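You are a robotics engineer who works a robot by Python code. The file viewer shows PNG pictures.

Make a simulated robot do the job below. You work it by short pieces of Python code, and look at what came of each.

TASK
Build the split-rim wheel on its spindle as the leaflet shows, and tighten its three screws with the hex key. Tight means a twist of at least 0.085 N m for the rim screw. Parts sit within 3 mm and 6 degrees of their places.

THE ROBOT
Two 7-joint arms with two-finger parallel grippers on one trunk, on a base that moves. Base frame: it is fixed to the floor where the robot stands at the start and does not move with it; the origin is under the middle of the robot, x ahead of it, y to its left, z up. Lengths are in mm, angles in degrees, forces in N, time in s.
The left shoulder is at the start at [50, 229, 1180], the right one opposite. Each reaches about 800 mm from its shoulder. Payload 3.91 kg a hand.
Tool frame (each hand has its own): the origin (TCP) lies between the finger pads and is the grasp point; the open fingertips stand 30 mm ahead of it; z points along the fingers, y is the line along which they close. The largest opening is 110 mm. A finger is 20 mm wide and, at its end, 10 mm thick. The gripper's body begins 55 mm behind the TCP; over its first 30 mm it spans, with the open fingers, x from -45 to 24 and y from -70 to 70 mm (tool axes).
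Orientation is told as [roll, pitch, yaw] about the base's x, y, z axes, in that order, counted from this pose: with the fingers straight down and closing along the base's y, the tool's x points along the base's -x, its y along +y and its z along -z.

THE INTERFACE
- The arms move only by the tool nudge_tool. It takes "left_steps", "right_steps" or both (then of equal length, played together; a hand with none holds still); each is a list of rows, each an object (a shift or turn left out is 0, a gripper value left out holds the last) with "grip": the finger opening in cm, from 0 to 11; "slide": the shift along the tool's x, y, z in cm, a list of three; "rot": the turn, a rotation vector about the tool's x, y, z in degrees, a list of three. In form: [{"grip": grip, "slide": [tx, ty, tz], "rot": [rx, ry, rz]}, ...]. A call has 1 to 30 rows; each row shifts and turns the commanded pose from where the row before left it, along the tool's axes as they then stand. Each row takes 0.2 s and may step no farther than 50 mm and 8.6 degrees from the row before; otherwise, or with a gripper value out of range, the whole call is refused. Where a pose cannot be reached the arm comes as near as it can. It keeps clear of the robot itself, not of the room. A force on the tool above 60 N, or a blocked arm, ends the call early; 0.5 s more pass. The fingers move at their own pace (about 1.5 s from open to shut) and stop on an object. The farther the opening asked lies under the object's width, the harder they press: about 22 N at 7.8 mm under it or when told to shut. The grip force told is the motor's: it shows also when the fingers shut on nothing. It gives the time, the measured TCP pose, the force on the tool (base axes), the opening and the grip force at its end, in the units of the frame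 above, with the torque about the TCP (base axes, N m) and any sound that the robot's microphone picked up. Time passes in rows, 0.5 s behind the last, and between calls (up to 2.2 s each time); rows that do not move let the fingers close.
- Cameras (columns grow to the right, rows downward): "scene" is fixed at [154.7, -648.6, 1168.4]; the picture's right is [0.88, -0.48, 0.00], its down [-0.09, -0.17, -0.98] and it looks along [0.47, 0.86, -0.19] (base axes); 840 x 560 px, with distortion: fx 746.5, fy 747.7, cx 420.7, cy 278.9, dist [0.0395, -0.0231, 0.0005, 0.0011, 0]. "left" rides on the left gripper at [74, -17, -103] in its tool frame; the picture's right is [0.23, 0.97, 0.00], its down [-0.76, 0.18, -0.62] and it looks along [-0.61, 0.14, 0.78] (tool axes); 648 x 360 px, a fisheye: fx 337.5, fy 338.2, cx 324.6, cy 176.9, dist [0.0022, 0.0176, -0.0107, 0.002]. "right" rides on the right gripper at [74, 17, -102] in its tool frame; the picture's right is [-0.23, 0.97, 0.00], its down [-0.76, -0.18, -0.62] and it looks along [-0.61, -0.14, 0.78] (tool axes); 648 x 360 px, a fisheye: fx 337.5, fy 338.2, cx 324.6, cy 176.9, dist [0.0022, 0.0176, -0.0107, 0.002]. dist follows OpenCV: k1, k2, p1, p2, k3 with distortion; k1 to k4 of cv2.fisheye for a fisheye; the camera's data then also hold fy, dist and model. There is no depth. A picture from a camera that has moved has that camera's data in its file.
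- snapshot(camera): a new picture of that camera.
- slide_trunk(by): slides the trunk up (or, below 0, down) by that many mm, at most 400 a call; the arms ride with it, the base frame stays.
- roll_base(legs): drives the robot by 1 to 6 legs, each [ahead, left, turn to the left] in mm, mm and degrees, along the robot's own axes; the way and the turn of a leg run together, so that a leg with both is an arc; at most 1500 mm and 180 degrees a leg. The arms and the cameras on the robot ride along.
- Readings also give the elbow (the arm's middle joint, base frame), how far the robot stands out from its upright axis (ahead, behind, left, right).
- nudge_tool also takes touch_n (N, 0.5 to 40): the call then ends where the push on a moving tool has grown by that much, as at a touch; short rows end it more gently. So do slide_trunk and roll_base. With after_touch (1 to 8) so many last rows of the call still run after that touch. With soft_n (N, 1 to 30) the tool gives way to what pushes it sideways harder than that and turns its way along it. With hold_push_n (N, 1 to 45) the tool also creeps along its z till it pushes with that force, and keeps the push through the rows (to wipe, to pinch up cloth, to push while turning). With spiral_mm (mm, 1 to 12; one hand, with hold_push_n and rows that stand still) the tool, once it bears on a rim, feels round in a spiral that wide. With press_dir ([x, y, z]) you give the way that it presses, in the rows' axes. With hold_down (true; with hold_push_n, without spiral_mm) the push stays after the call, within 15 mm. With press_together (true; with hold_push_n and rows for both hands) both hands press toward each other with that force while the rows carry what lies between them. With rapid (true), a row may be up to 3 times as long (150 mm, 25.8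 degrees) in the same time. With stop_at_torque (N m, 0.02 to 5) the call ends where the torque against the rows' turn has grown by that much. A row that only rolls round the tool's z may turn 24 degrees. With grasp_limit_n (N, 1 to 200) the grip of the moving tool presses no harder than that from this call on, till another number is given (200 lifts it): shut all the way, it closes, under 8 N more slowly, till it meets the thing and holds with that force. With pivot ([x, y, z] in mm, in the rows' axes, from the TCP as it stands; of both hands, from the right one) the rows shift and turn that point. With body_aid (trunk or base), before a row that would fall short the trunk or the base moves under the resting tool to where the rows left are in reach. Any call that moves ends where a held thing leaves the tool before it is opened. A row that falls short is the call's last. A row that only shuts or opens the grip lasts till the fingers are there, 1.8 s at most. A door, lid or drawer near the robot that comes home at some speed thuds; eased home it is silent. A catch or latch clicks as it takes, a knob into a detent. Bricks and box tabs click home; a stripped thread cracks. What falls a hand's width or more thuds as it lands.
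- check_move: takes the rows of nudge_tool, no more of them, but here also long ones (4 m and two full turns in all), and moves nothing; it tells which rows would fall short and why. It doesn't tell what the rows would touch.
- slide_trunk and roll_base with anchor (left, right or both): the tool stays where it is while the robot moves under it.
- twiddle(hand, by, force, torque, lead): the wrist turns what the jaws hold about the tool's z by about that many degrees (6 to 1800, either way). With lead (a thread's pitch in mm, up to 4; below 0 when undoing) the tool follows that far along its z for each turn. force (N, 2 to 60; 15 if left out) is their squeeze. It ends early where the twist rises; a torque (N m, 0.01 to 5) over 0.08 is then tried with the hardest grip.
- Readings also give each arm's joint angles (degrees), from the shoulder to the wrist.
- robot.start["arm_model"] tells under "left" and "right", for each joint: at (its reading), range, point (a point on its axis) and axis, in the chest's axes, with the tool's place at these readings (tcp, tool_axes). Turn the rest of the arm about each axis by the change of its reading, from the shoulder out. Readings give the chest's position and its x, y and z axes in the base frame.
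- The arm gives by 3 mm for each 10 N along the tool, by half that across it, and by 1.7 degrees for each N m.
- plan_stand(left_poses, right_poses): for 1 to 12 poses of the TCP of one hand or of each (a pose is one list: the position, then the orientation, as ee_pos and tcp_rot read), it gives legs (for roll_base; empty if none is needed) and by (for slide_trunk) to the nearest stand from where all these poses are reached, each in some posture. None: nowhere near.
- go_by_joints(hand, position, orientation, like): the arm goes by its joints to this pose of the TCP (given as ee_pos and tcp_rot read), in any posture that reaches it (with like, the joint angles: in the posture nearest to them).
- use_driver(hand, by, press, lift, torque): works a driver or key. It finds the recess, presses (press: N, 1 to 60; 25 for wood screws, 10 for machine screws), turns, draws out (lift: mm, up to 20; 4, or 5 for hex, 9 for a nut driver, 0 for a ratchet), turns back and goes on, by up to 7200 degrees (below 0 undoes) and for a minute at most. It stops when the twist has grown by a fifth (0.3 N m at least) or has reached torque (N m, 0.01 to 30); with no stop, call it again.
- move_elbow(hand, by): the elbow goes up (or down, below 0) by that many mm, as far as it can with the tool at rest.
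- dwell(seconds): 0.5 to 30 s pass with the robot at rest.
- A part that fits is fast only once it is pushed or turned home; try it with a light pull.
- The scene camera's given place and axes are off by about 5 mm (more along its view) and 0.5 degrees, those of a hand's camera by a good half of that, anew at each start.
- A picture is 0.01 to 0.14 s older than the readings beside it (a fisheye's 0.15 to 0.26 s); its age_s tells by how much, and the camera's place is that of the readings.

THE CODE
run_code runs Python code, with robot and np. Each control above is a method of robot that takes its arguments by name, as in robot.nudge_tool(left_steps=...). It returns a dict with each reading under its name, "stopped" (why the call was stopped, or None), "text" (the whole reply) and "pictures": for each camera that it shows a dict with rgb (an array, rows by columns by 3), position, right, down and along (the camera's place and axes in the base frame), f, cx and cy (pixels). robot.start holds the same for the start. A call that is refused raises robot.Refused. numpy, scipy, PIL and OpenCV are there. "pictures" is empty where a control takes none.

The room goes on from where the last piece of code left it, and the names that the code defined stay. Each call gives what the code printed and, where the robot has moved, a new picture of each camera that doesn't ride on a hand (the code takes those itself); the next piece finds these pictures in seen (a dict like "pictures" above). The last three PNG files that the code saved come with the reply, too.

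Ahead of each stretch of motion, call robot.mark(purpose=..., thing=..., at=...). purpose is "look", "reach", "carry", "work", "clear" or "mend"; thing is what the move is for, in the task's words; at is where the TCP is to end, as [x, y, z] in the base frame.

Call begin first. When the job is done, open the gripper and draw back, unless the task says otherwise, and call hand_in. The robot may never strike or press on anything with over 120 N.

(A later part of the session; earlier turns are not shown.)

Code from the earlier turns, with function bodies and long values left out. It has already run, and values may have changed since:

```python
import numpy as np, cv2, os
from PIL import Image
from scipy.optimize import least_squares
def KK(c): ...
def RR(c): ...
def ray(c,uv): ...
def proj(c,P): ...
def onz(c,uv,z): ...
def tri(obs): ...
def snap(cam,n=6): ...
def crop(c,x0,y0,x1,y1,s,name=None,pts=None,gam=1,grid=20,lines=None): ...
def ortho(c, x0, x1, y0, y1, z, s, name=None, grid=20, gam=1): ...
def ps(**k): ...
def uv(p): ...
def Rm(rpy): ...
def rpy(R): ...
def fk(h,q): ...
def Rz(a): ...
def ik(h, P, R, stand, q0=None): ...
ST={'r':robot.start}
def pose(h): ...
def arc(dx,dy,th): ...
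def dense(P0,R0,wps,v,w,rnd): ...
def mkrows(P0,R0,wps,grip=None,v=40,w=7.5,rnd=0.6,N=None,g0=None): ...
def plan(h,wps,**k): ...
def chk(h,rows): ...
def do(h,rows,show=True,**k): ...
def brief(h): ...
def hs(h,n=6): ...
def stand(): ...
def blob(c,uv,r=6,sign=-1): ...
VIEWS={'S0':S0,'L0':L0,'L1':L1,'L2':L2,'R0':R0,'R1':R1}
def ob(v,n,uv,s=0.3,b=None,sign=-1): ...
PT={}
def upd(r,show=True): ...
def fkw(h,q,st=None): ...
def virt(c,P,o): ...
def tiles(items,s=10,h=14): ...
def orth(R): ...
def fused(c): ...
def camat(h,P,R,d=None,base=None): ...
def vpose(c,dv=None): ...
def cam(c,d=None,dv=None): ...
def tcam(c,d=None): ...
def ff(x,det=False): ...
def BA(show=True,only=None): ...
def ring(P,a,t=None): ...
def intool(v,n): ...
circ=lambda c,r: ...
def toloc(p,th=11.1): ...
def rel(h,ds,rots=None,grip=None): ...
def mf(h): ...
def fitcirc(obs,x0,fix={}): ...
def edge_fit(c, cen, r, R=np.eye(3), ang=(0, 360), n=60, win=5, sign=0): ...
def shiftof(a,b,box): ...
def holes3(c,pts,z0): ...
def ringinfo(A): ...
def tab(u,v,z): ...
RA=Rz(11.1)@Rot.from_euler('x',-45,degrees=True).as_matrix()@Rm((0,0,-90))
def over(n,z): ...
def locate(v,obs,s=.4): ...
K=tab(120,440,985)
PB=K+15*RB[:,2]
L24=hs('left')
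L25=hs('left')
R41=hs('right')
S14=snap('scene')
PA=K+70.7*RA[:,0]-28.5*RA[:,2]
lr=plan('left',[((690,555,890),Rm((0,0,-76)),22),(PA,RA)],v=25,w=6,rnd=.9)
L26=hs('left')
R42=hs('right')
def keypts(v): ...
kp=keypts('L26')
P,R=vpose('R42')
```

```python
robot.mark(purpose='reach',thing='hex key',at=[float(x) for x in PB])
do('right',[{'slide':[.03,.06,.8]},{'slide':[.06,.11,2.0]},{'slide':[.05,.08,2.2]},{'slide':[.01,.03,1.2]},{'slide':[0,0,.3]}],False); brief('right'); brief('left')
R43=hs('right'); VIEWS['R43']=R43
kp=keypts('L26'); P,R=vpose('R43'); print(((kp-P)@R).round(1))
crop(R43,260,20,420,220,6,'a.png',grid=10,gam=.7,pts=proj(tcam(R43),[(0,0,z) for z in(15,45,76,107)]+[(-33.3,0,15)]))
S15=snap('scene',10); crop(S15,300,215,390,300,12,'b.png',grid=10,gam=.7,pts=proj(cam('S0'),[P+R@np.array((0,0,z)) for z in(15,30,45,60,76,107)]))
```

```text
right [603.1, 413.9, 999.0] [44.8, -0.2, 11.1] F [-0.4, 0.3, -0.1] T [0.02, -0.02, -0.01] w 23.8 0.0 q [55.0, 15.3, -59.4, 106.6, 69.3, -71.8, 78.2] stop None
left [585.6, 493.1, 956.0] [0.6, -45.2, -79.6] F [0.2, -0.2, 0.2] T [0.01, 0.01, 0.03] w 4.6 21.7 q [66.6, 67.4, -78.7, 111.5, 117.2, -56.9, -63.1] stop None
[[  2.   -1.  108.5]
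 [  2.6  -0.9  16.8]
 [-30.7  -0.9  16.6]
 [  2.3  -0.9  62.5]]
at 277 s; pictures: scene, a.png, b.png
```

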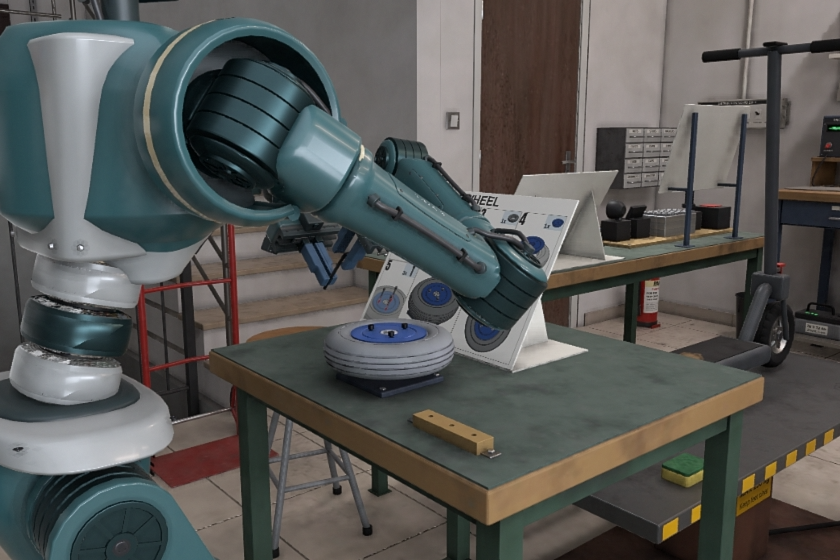

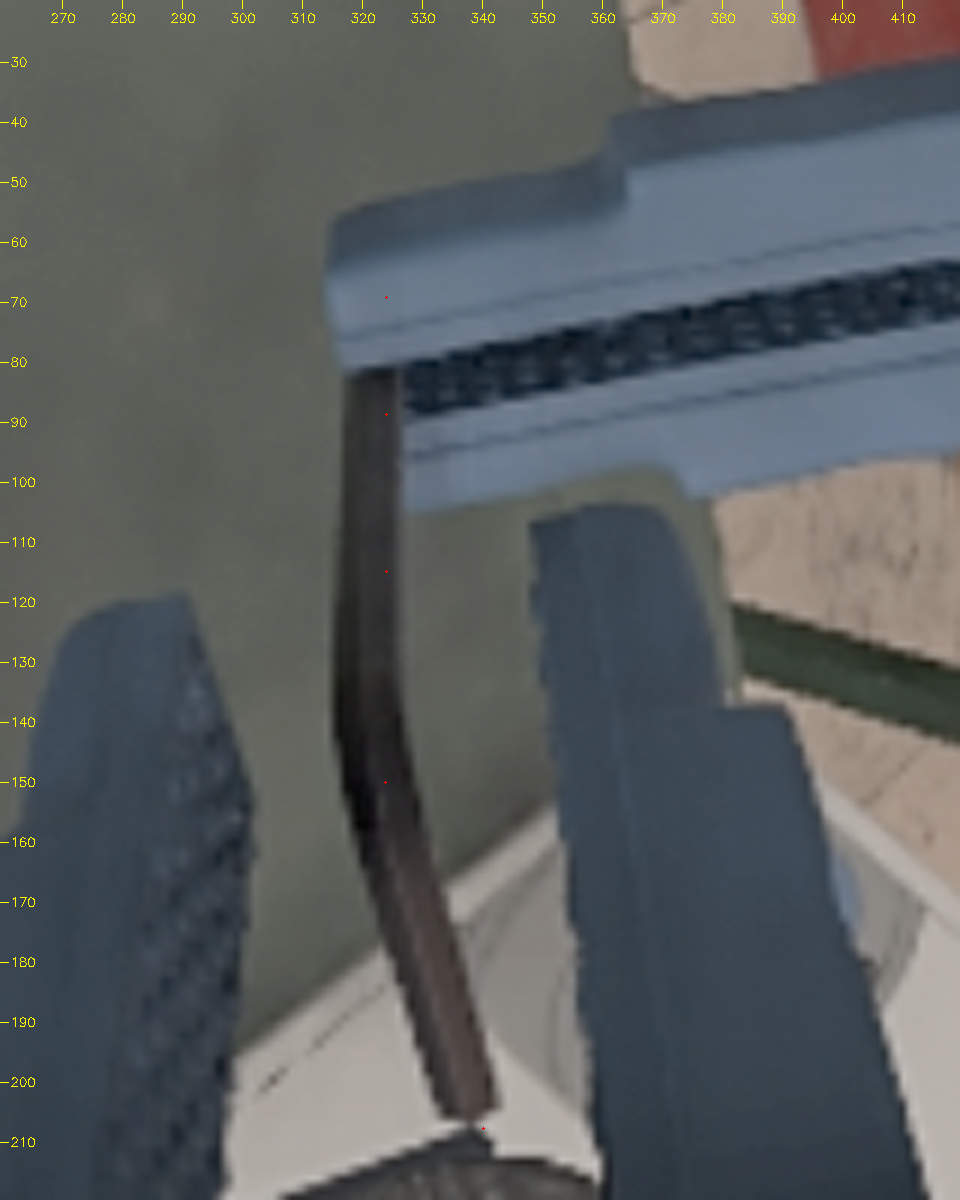

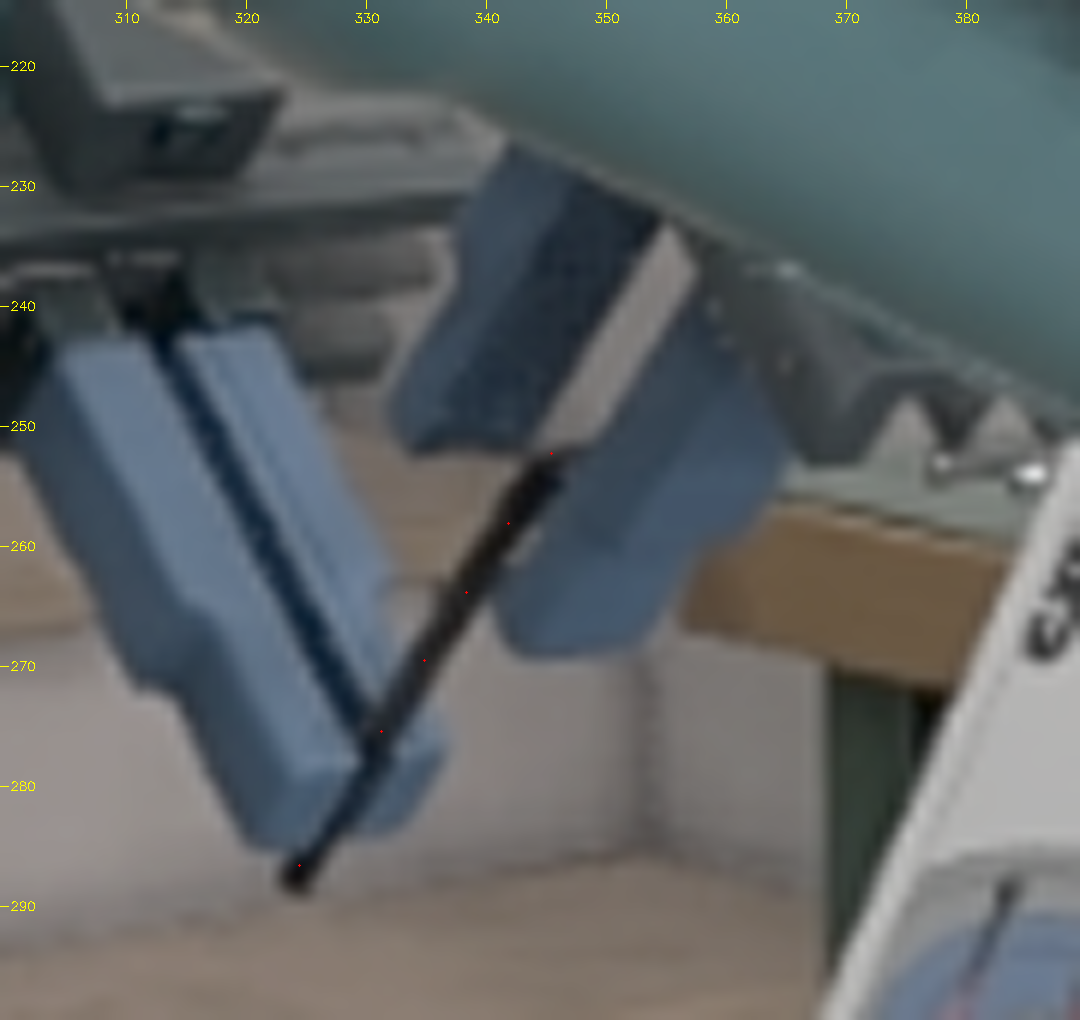

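```python
tc=tcam(R43)
def kf(x,obs,det=False):
    x0,y0,zc,Ls,dz=x
    r=list((proj(tc,[(x0-Ls,y0,zc)])[0]-obs['end'])/.8)
    for sx,key in((1,'near'),(-1,'far')):
        q=proj(tc,[(x0+sx*2.5,y0+yy,zc+dz) for yy in(4,25)]); a,b=obs[key]
        for p in (a,b): r.append((np.interp(p[0],[q[0,0]-50*(q[1,0]-q[0,0]),q[1,0]+50*(q[1,0]-q[0,0])],[q[0,1]-50*(q[1,1]-q[0,1]),q[1,1]+50*(q[1,1]-q[0,1])])-p[1])/.7)
    r.append((proj(tc,[(x0,y0,zc+30)])[0][0]-obs['u'])/.5)
    return r+[(Ls-33.3)/.7,(dz-61)/1.,(zc-obs['zc'])/1.2]
o43=dict(end=(337.8,205.3),near=((330,79.5),(370,72)),far=((330,89.5),(370,82)),u=321.2,zc=16.8)
s=least_squares(kf,[0,0,16,33.3,61],args=(o43,)); print(s.x.round(2),np.round(s.fun,1))
o42=dict(end=(339.8,133),near=((335,46.7),(380,38.8)),far=((335,54),(380,46)),u=327.5,zc=80.1)
s=least_squares(kf,[0,0,80,33.3,61],args=(o42,)); print(s.x.round(2),np.round(s.fun,1))
```

```text
[ 0.99 -1.04 16.17 33.61 61.01] [-0.4 -0.2  1.6  0.9 -0.9 -1.5  0.2  0.4  0.  -0.5]
[-0.22  2.31 80.18 33.14 60.85] [-0.   0.2  1.2 -0.4  0.2 -1.2  0.1 -0.2 -0.1  0.1]
at 277 s; pictures: none, as the robot has not moved
```

```python
do('right',[{'slide':[.04,-.04,.7],'rot':[0,-.2,0],'grip':1.8},{'slide':[.04,-.04,1.3],'rot':[0,-.15,0]},{'slide':[.01,-.01,.8]},{'slide':[0,0,.3]}],False); brief('right'); brief('left')
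R44=hs('right'); VIEWS['R44']=R44
kp=keypts('L26'); P,R=vpose('R44'); print(((kp-P)@R).round(1))
crop(R44,260,50,420,260,5,'a.png',grid=10,gam=.7,pts=proj(tcam(R44),[(0,0,z) for z in(-15,15,46,77)]+[(2.5,5,46),(-2.5,5,46),(2.5,20,46),(-2.5,20,46),(-20,0,-15)]))
```

```text
right [596.7, 434.8, 976.5] [44.8, -0.1, 10.5] F [0.1, 0.1, -0.2] T [0.0, 0.01, 0.0] w 17.9 0.1 q [53.2, 12.4, -61.9, 103.6, 65.5, -69.2, 78.2] stop None
left [585.6, 493.2, 956.0] [0.6, -45.2, -79.6] F [-0.4, -0.1, 0.2] T [0.02, -0.01, 0.01] w 4.6 21.6 q [66.6, 67.4, -78.7, 111.5, 117.2, -56.9, -63.1] stop None
[[  0.4   0.4  77.8]
 [  0.4   0.5 -13.9]
 [-32.9   0.7 -13.9]
 [  0.4   0.5  31.8]]
at 278 s; pictures: scene, a.png
```

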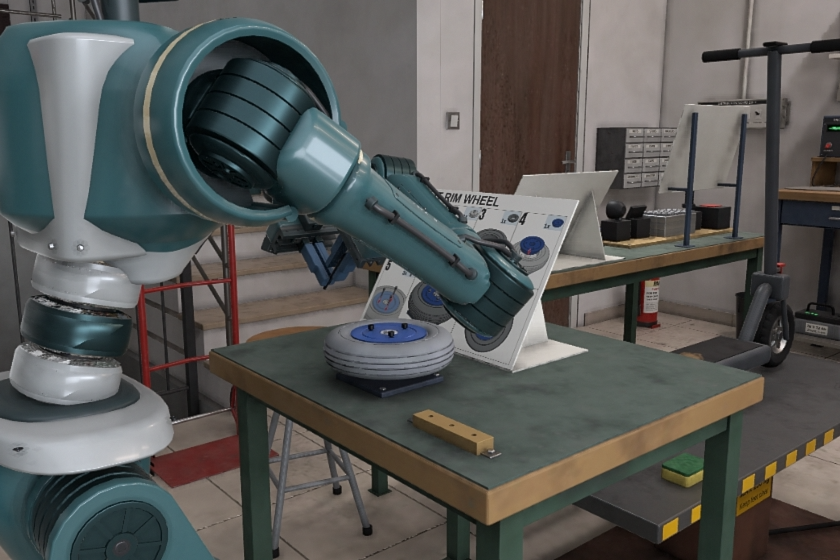

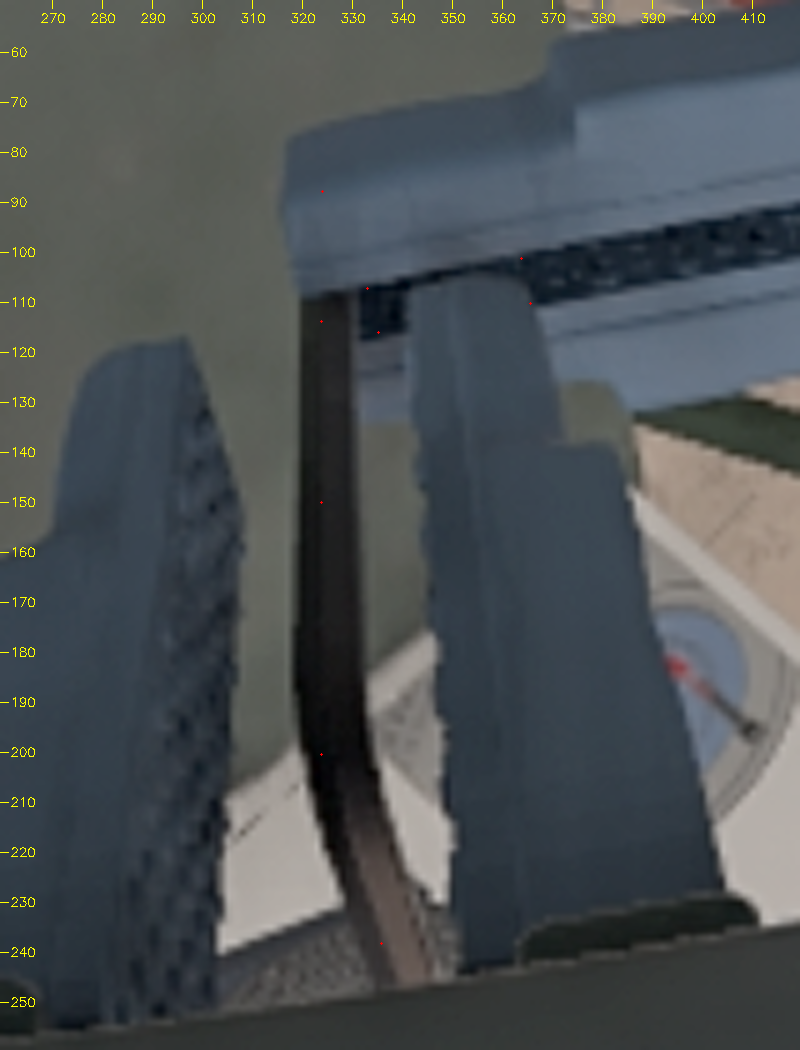

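```python
do('right',[{'grip':0}],False); brief('right'); brief('left')
HAND={'left':pose('left'),'right':pose('right'),'q':list(ST['r']['right_joint angles'])}
R45=hs('right'); VIEWS['R45']=R45
assert 3<ST['r']['right_grip_width']<5.5
robot.mark(purpose='clear',thing='hex key',at=[float(x) for x in pose('left')[0]-70*RA[:,2]])
do('left',[{'grip':1.6},{'slide':[0,0,-.8],'grip':4.0},{'slide':[0,0,-2.2]},{'slide':[0,0,-2.5]},{'slide':[0,0,-1.5]}],False); brief('left'); brief('right')
R46=hs('right'); VIEWS['R46']=R46; L27=hs('left'); VIEWS['L27']=L27
P,R=vpose('R46'); ax=[P+R@np.array((0,0,z)) for z in(30,45,60,77)]
crop(R46,270,60,390,200,7,'a.png',grid=10,gam=.7,pts=proj(tcam(R46),[(0,0,z) for z in(30,45,60,77)]))
crop(L27,240,40,420,220,6,'b.png',grid=10,gam=.7,pts=proj(cam('L27'),ax))
S16=snap('scene',10); crop(S16,300,215,390,300,11,'c.png',grid=10,gam=.7,pts=proj(cam('S0'),ax))
st=stand(); q0=np.array(ST['r']['right_joint angles'])
qb,e,el=ik('right',over('BF',985),Rm((0,0,100)),st,[100,12,-103,90,100,-78,-8]); print(qb,e,el)
qb=np.array([100,12,-105,89,101,-77,-10.])
for t_ in np.linspace(0,1,9):
    p,R,pts=fk('right',q0+(qb-q0)*t_); c=np.array([st[0],st[1],st[3]])
    print((Rz(st[2])@(p+77*R[:,2])+c).round(),rpy(Rz(st[2])@R).round(),(Rz(st[2])@pts[3]+c).round())
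```

```text
right [596.6, 434.9, 976.7] [45.0, -0.1, 10.5] F [-0.8, 0.8, 0.5] T [0.04, 0.04, 0.02] w 4.9 22.0 q [53.2, 12.4, -61.9, 103.6, 65.5, -69.2, 78.2] stop None
left [585.6, 493.1, 955.8] [0.6, -45.2, -79.6] F [0.5, 0.5, -1.4] T [0.03, -0.01, 0.03] w 4.6 22.3 q [66.6, 67.4, -78.7, 111.5, 117.2, -56.9, -63.1] stop None
left [573.2, 539.8, 1003.8] [0.6, -45.2, -79.6] F [-0.2, -0.1, 1.3] T [-0.02, 0.0, 0.06] w 39.7 0.1 q [69.3, 74.1, -73.8, 110.3, 124.0, -66.0, -66.9] stop None
right [596.7, 434.8, 976.5] [44.9, -0.1, 10.5] F [-0.3, 0.0, -0.1] T [-0.04, 0.05, 0.01] w 4.9 21.3 q [53.2, 12.4, -61.9, 103.6, 65.5, -69.2, 78.2] stop None
[ 97.  11. -99.  90.  97. -82.  -9.] 0.0 [ 650.   45. 1214.]
[588. 489. 922.] [45. -0. 11.] [ 599.   24. 1003.]
[581. 481. 912.] [39. -7. 22.] [ 614.   29. 1028.]
[579. 469. 902.] [ 32. -12.  35.] [ 627.   33. 1054.]
[584. 453. 892.] [ 25. -14.  47.] [ 637.   36. 1082.]
[594. 434. 885.] [ 18. -14.  59.] [ 645.   38. 1110.]
[609. 412. 882.] [ 11. -13.  71.] [ 650.   40. 1139.]
[629. 387. 882.] [ 6. -9. 81.] [ 653.   41. 1168.]
[651. 362. 888.] [ 3. -5. 90.] [ 652.   41. 1198.]
[675. 335. 899.] [ 1. -1. 98.] [ 649.   40. 1227.]
at 281 s; pictures: scene, a.png, b.png, c.png
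```

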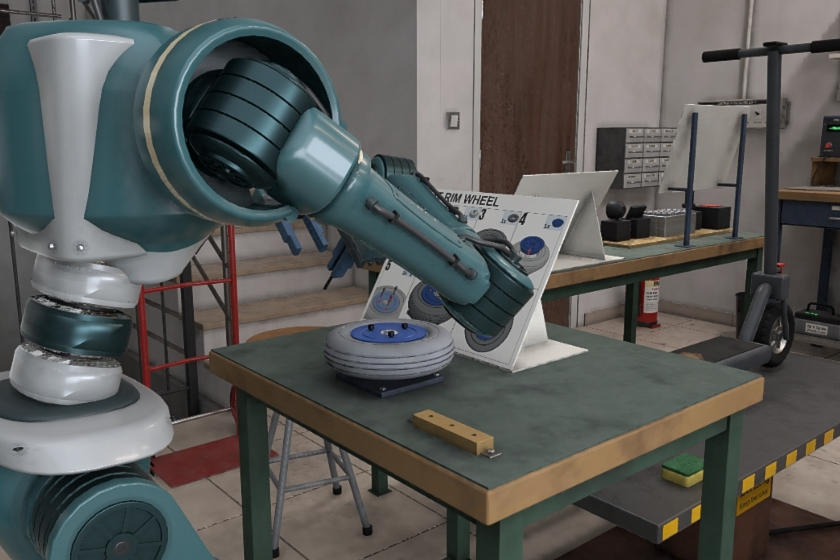

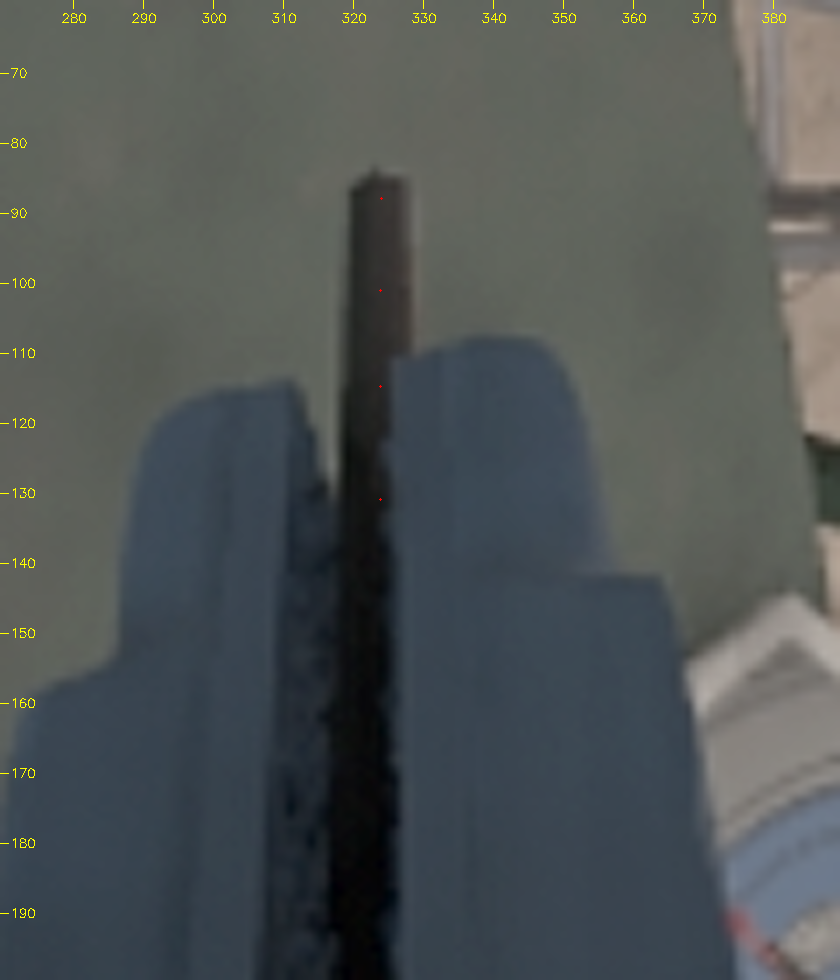

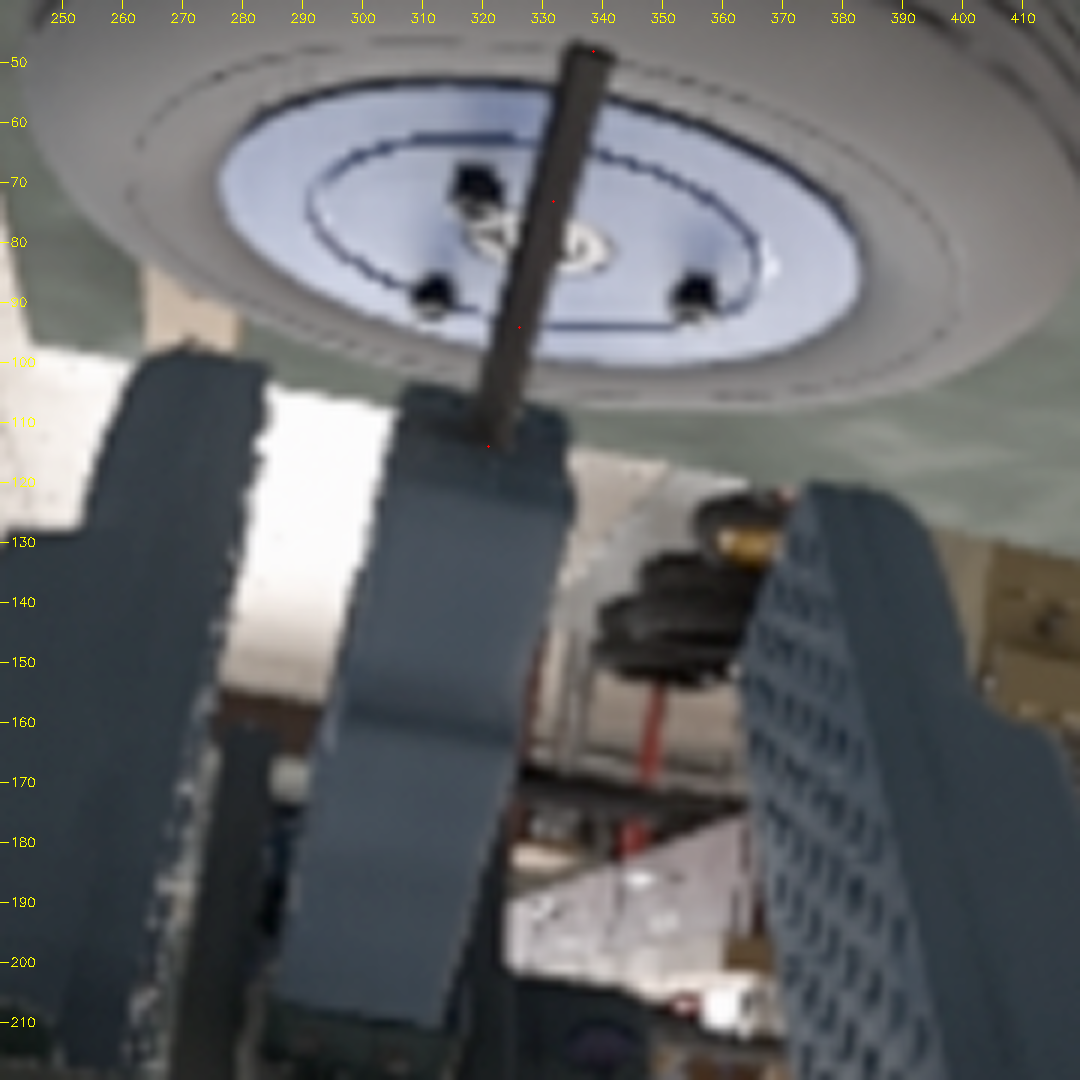

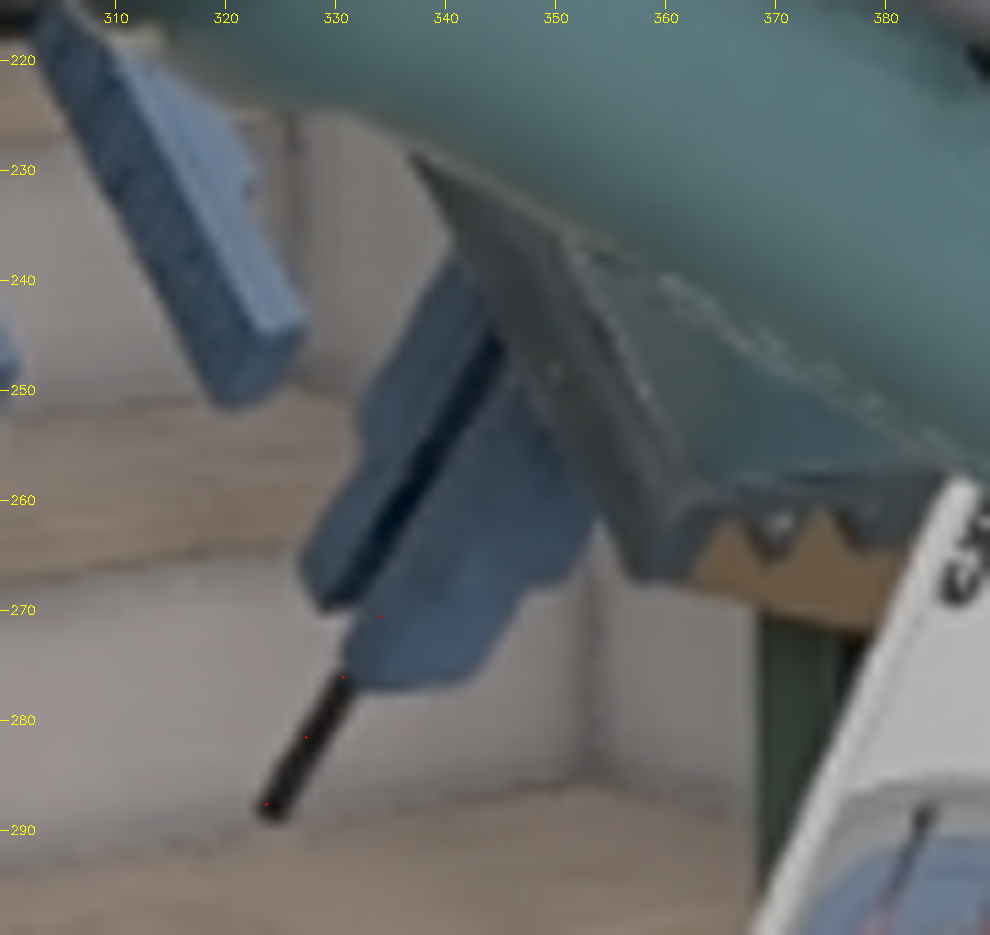

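```python
qb,e,el=ik('right',over('BF',1025),Rm((0,0,100)),st,[100,12,-103,90,100,-78,-8]); print(qb,e,el)
zs=[]
for t_ in np.linspace(0,1,9):
    p,R,pts=fk('right',q0+(qb-q0)*t_); c=np.array([st[0],st[1],st[3]]); tp_=(Rz(st[2])@(p+77*R[:,2])+c); zs.append(tp_[2]); print(tp_.round(),end=' ')
assert min(zs)>900
robot.mark(purpose='carry',thing='hex key',at=[662.5,342.9,967])
upd(robot.go_by_joints(hand='right',position=[662.5,342.9,1025],orientation=[0,0,100],like=[float(x) for x in qb]),False); brief('right'); print(ST['r']['right_elbow'])
R47=hs('right'); VIEWS['R47']=R47; L28=hs('left'); VIEWS['L28']=L28
for n in 'FLR': PT['T'+n]=PT['B'+n]+[0,0,8.8]
crop(R47,270,0,420,130,8,'a.png',grid=10,gam=.7,pts=proj(cam('R47'),[PT[n] for n in('TF','TL','TR','sp')]))
crop(L28,290,45,380,125,12,'b.png',grid=10,gam=.7,pts=proj(cam('L28'),[PT[n] for n in('TF','TL','TR','sp')]))
```

```text
[102.  11. -98.  90. 102. -84.  -9.] 0.0 [ 646.   44. 1241.]
[588. 489. 922.] [583. 481. 918.] [583. 469. 914.] [588. 454. 912.] [596. 436. 912.] [609. 415. 915.] [624. 393. 921.] [641. 370. 933.] [659. 346. 948.] right [663.3, 343.3, 1024.3] [0.1, 0.2, 100.1] F [0.8, -0.2, -0.8] T [0.03, 0.04, -0.01] w 4.9 21.7 q [99.0, 11.3, -94.8, 89.4, 98.8, -87.2, -9.0] stop None
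[645.3, 42.1, 1226.5]
at 283 s; pictures: scene, a.png, b.png
```

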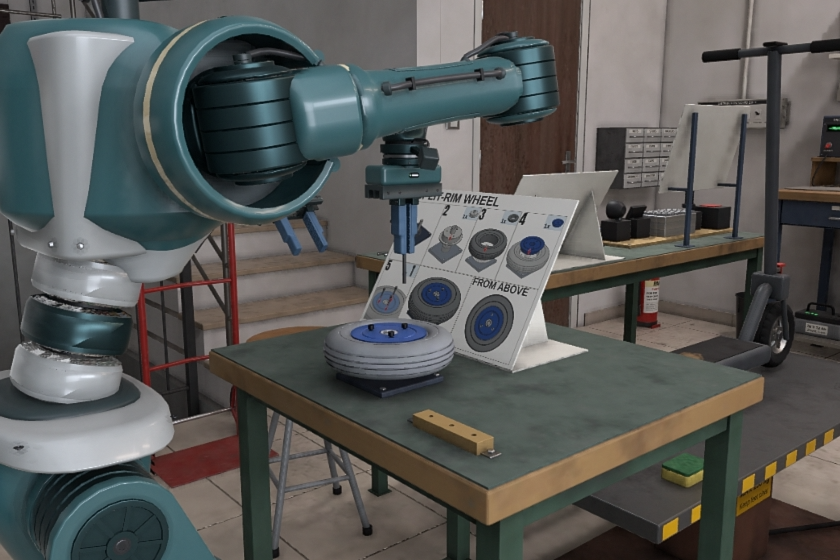

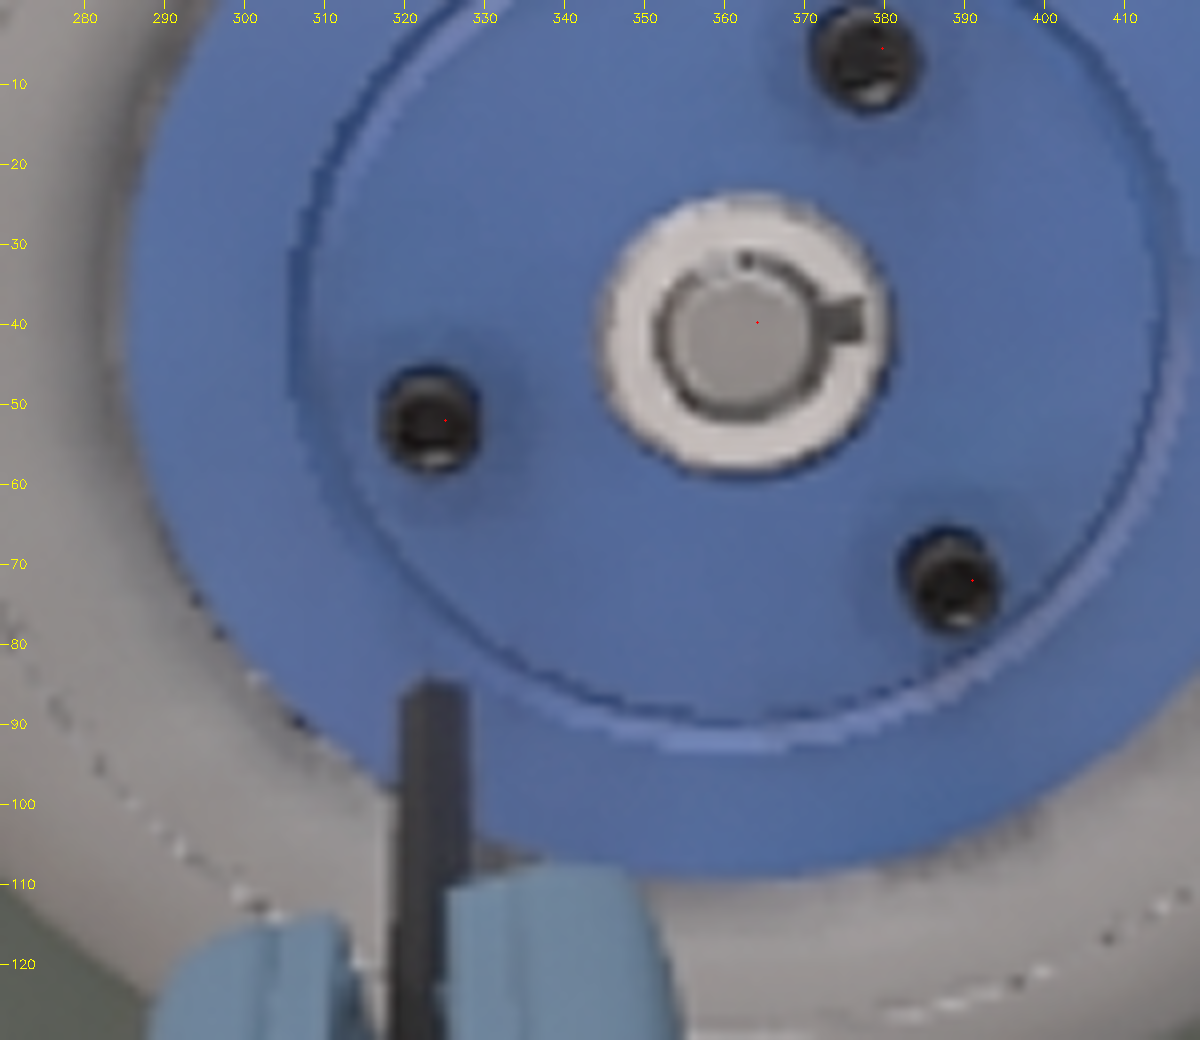

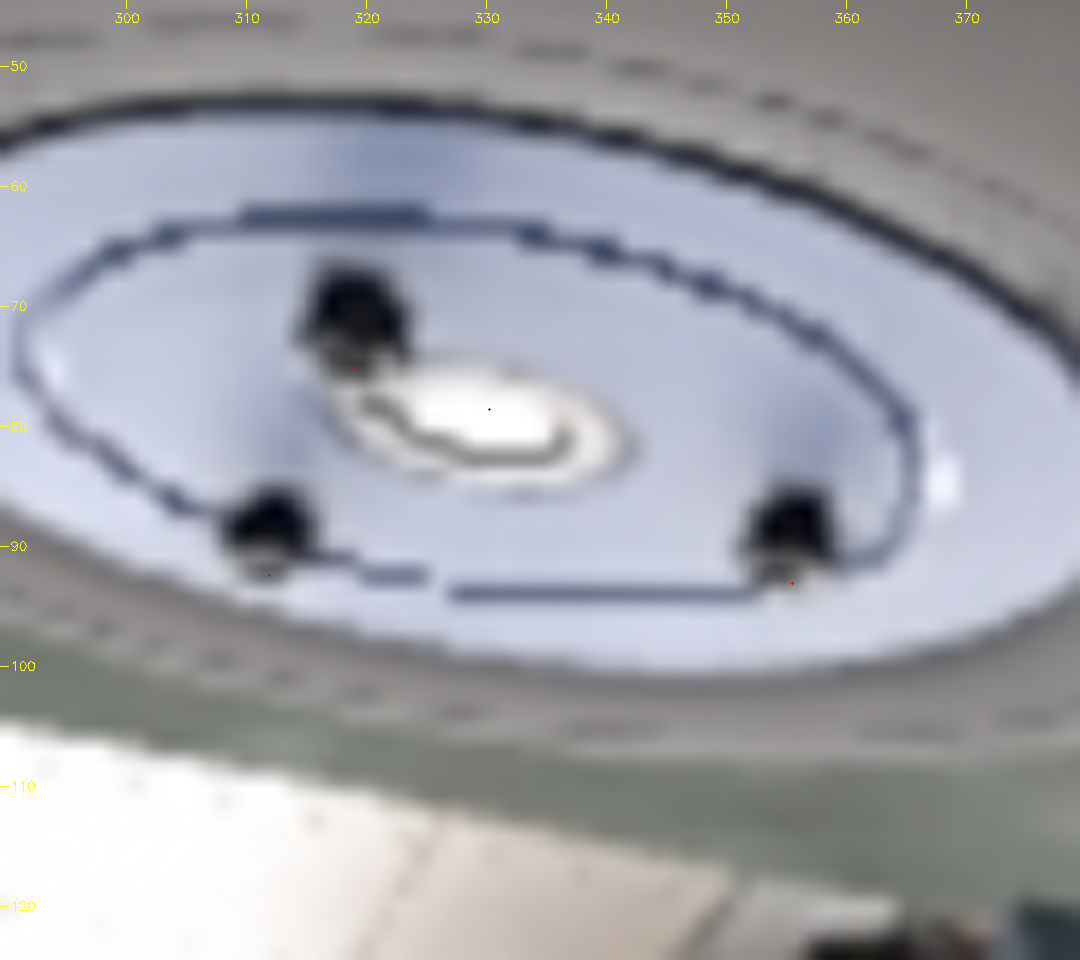

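```python
ob('R47','TF',(323.2,52.5),.4); ob('R47','TL',(388.5,73.2),.4); ob('R47','TR',(377.6,7),.4); ob('R47','sp',(362,41.5),.4)
ob('L28','TF',(355,92.6),.6); ob('L28','TL',(318.5,74.8),.6); ob('L28','TR',(311.5,92),.6); ob('L28','sp',(329.7,78.7),.7)
ob('R40','TF',(165.5,174.7),.6); ob('R40','TL',(168.5,108),.6); ob('R40','TR',(108.5,145.3),.6); ob('R40','sp',(145.5,140.7),.6)
BA(only=('TF','TL','TR','sp','BF','BL','BR'))
Rd=Rm((0,0,100)); KT=np.array([0,0,77.3])
P,R=vpose('R47'); tgt=PT['TF']+[0,0,77.3+5]
do('right',mkrows(P,R,[(tgt+[0,0,10],Rd,20),(tgt,Rd,8)],rnd=.5),False); brief('right')
R48=hs('right'); VIEWS['R48']=R48; L29=hs('left')
crop(R48,280,0,440,140,7,'a.png',grid=10,gam=.7,pts=np.r_[proj(cam('R48'),[PT[n] for n in('TF','TL','TR','sp')]),proj(tcam(R48),[KT])])
crop(L29,290,45,380,125,10,'b.png',grid=10,gam=.7,pts=proj(cam('L28'),[PT['TF']+[0,0,z] for z in(0,5,20)]))
```

```text
left [ 2.54 -1.25 -4.07 -0.03  0.14 -0.12] [0.42 0.29 0.63 0.08 0.11 0.08]
right [ 2.18 -0.1   3.09 -0.04 -0.38 -0.09] [0.42 0.31 0.63 0.09 0.12 0.08]
scene [-2.65  1.83 -8.55  0.04  0.18  0.17] [1.66 2.16 1.72 0.1  0.08 0.1 ]
BF [662.4 343.  875.9] [0.4 0.3 0.7]
BL [613.5 360.4 875.9] [0.3 0.3 0.7]
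BR [622.9 309.2 875.9] [0.3 0.3 0.7]
TF [662.2 342.6 883.2] [0.4 0.5 1. ]
TL [613.6 360.4 883.7] [0.4 0.5 0.9]
TR [622.5 309.4 883.3] [0.4 0.4 1. ]
sp [632.9 337.6 874.4] [0.3 0.3 0.7]
{} cost 73.5 [ 9.62  0.7  -0.3 ]
{'L0': [0.1, 0.3, -0.3], 'L1': [0.2, 0.6, 0.2], 'L2': [-1.3, 0.0, 0.0], 'L3': [0.3, 0.1, 0.3], 'L5': [-0.6, -0.1, 0.0], 'L6': [0.4, 0.1, 1.7], 'R0': [0.4, 0.0, 0.1], 'R1': [0.2, 1.0, -0.3], 'L7': [-0.4, -0.1, -0.1], 'L9': [-0.1, -0.3, -0.4], 'L10': [0.4, -0.4, -0.0], 'L11': [0.1, -0.2, -0.1], 'L12': [-0.0, 0.0, -0.4], 'L13': [0.1, 0.8, 0.3], 'R6': [0.4, 0.5, 1.3], 'R7': [0.2, -0.7, -1.0], 'R9': [-0.1, -0.1, 0.2], 'R10': [-0.7, -0.8, -0.4], 'R11': [0.5, -0.2, 0.9], 'L20': [-0.9, 0.8, -0.5], 'L21': [0.1, -0.1, 0.4], 'R16': [0.5, 0.9, -0.2], 'R17': [-0.5, -0.8, -1.2], 'R18': [0.2, -0.1, -0.6], 'R19': [0.1, -0.1, 0.6], 'R21': [-0.5, 0.4, 0.2], 'R22': [0.5, 0.1, 0.9], 'R23': [0.2, 0.1, 0.6], 'R24': [-1.3, -0.2, 0.2], 'R26': [0.7, 0.5, 0.1], 'R27': [-0.3, 0.0, 0.2], 'R29': [0.4, -0.0, 0.6], 'R30': [-0.9, -0.3, 0.6], 'R32': [-0.2, -1.3, -0.3], 'R33': [0.2, -0.8, -0.6], 'R35': [-1.2, -0.8, 1.4], 'R36': [0.6, 0.1, 2.0], 'R37': [0.6, -1.0, 1.3], 'L22': [-0.1, 0.5, 0.1], 'L28': [0.2, 0.1, -0.2], 'R40': [0.9, -1.0, 0.3], 'R47': [-1.6, -0.8, -0.1]}
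right [663.3, 342.2, 965.0] [-0.2, -0.3, 99.9] F [0.7, 0.0, -0.7] T [-0.02, 0.0, -0.01] w 4.9 21.8 q [94.0, 11.4, -99.3, 90.2, 93.7, -81.2, -8.2] stop None
at 285 s; pictures: scene, a.png, b.png
```

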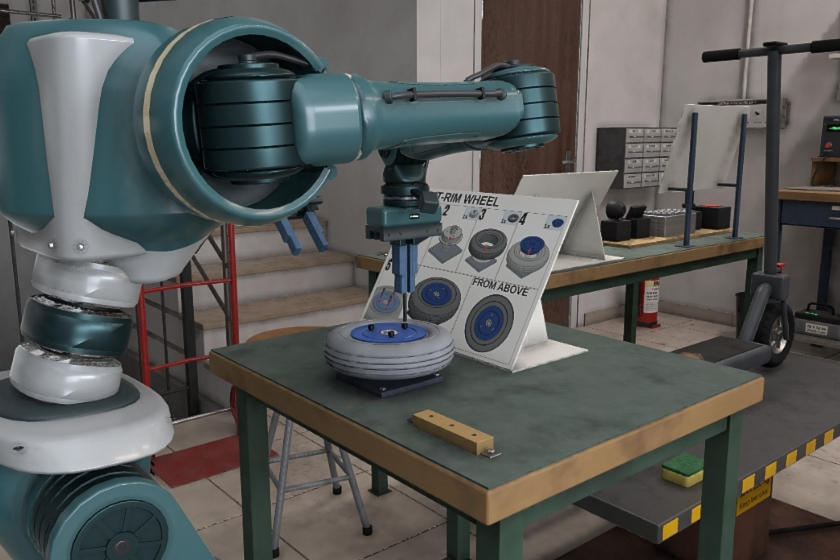

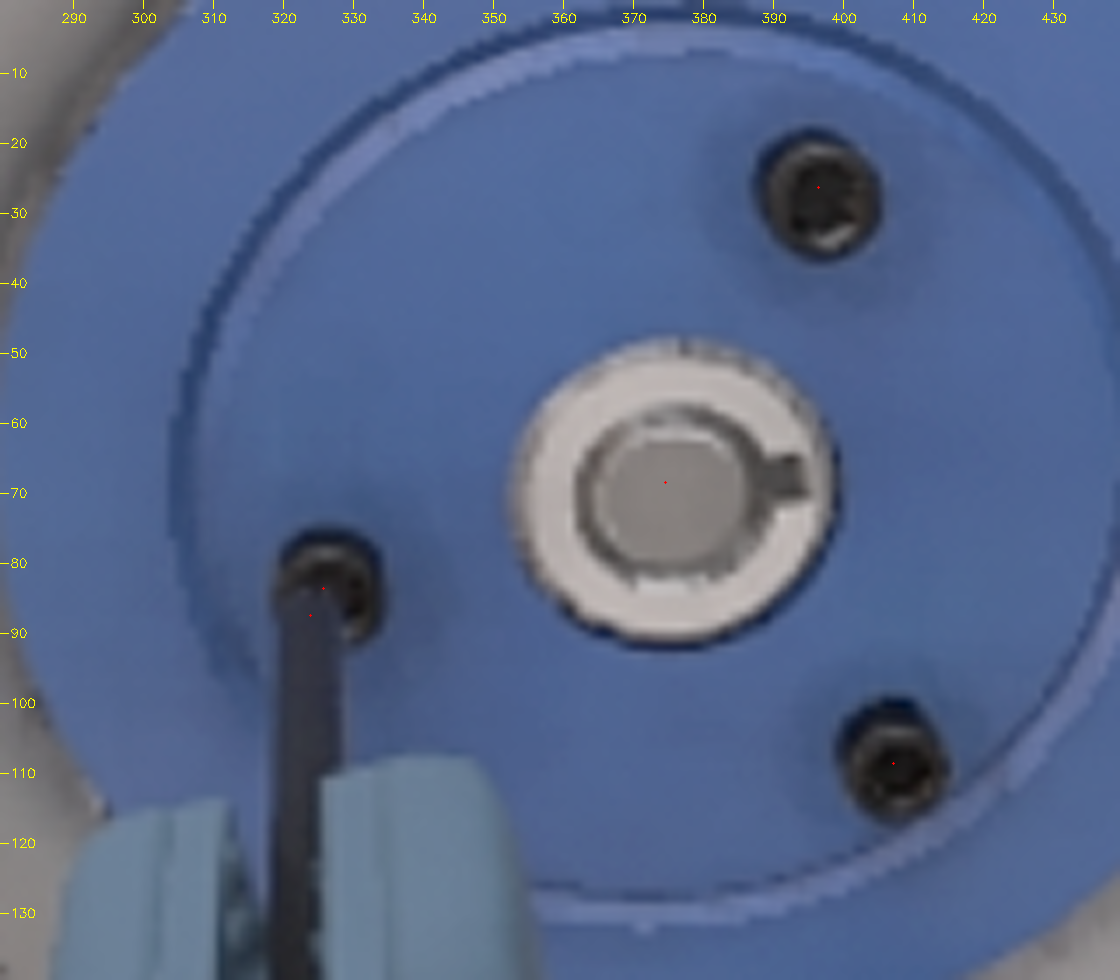

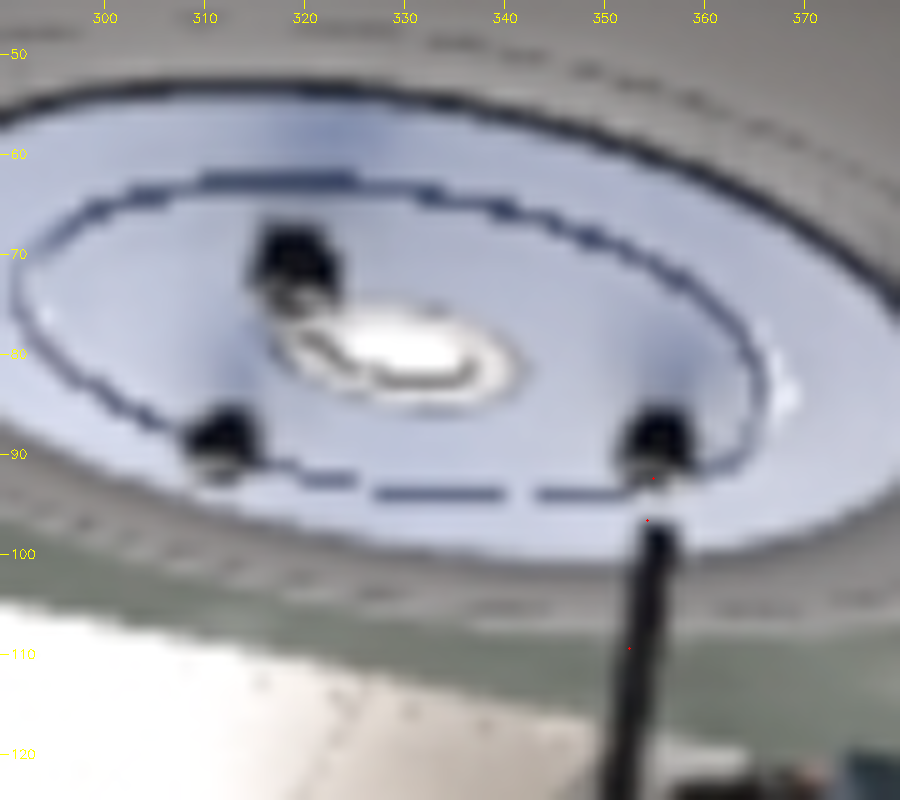

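```python
P,R=locate('R48',{'TF':(326.6,84.5),'TL':(407.2,109.3),'TR':(396.6,28),'sp':(375.7,70)}); e=P+R@KT-PT['TF']; print('tip-head',e)
robot.mark(purpose='work',thing='rim screw',at=[662.2,342.6,955])
do('right',rel('right',[(-.9*e[0],-.9*e[1],0)]),False); brief('right')
r=upd(robot.use_driver(hand='right',by=2000,press=10,lift=5,torque=0.14))
R49=hs('right'); VIEWS['R49']=R49; L30=hs('left')
crop(R49,200,0,450,190,5,'a.png',grid=10,gam=.7,pts=proj(tcam(R49),[KT]))
crop(L30,290,45,380,125,10,'b.png',grid=10,gam=.7,pts=proj(cam('L28'),[PT['TF']+[0,0,z] for z in(0,5,20)]))
```

```text
R48 delta [ 0.38 -0.94  0.59 -0.03 -0.02  0.01] res [-0.1  0.2  0.3  0.3  0.3 -0.2 -0.6 -0.4]
tip-head [ 1.45560076 -0.53587528  4.86613876]
right [662.5, 342.1, 965.4] [-0.2, -0.3, 99.9] F [0.0, -0.6, 0.2] T [-0.01, 0.0, -0.01] w 4.9 22.0 q [94.0, 11.3, -99.3, 90.2, 93.7, -81.2, -8.1] stop None
clock: 341.4
left_ee_pos: [573.0, 539.9, 1004.0]
left_tcp_rot: [0.6, -45.2, -79.6]
left_contact_force: [0.8, 0.2, -0.5]
left_torque: [-0.03, 0.03, 0.03]
left_grip_width: 39.7
left_gripper_force: 0.0
left_joint angles: [69.4, 74.1, -74.4, 110.2, 124.0, -65.6, -67.3]
left_elbow: [259.4, 765.5, 1151.8]
right_ee_pos: [663.0, 341.1, 964.6]
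right_tcp_rot: [0.1, 0.1, -57.0]
right_contact_force: [-0.8, 0.2, -0.1]
right_torque: [-0.01, 0.01, 0.02]
right_grip_width: 4.9
right_gripper_force: 21.9
right_joint angles: [70.9, 9.6, -71.7, 90.1, 70.6, -104.1, 145.5]
right_elbow: [635.1, 48.1, 1084.6]
trunk travel left (down, up): [-402.0, 101.0]
robot x, y, heading: [239.3, 221.6, 13.6]
stands out: [499.0, 295.0, 586.0, 323.0]
chest position: [239.5, 221.8, 1181.9]
chest axes: [[0.9721, 0.2348, 0.0], [-0.2348, 0.9721, 0.0], [0.0, 0.0, 1.0]]
turned: 342.0
at 341 s; pictures: scene, a.png, b.png
```

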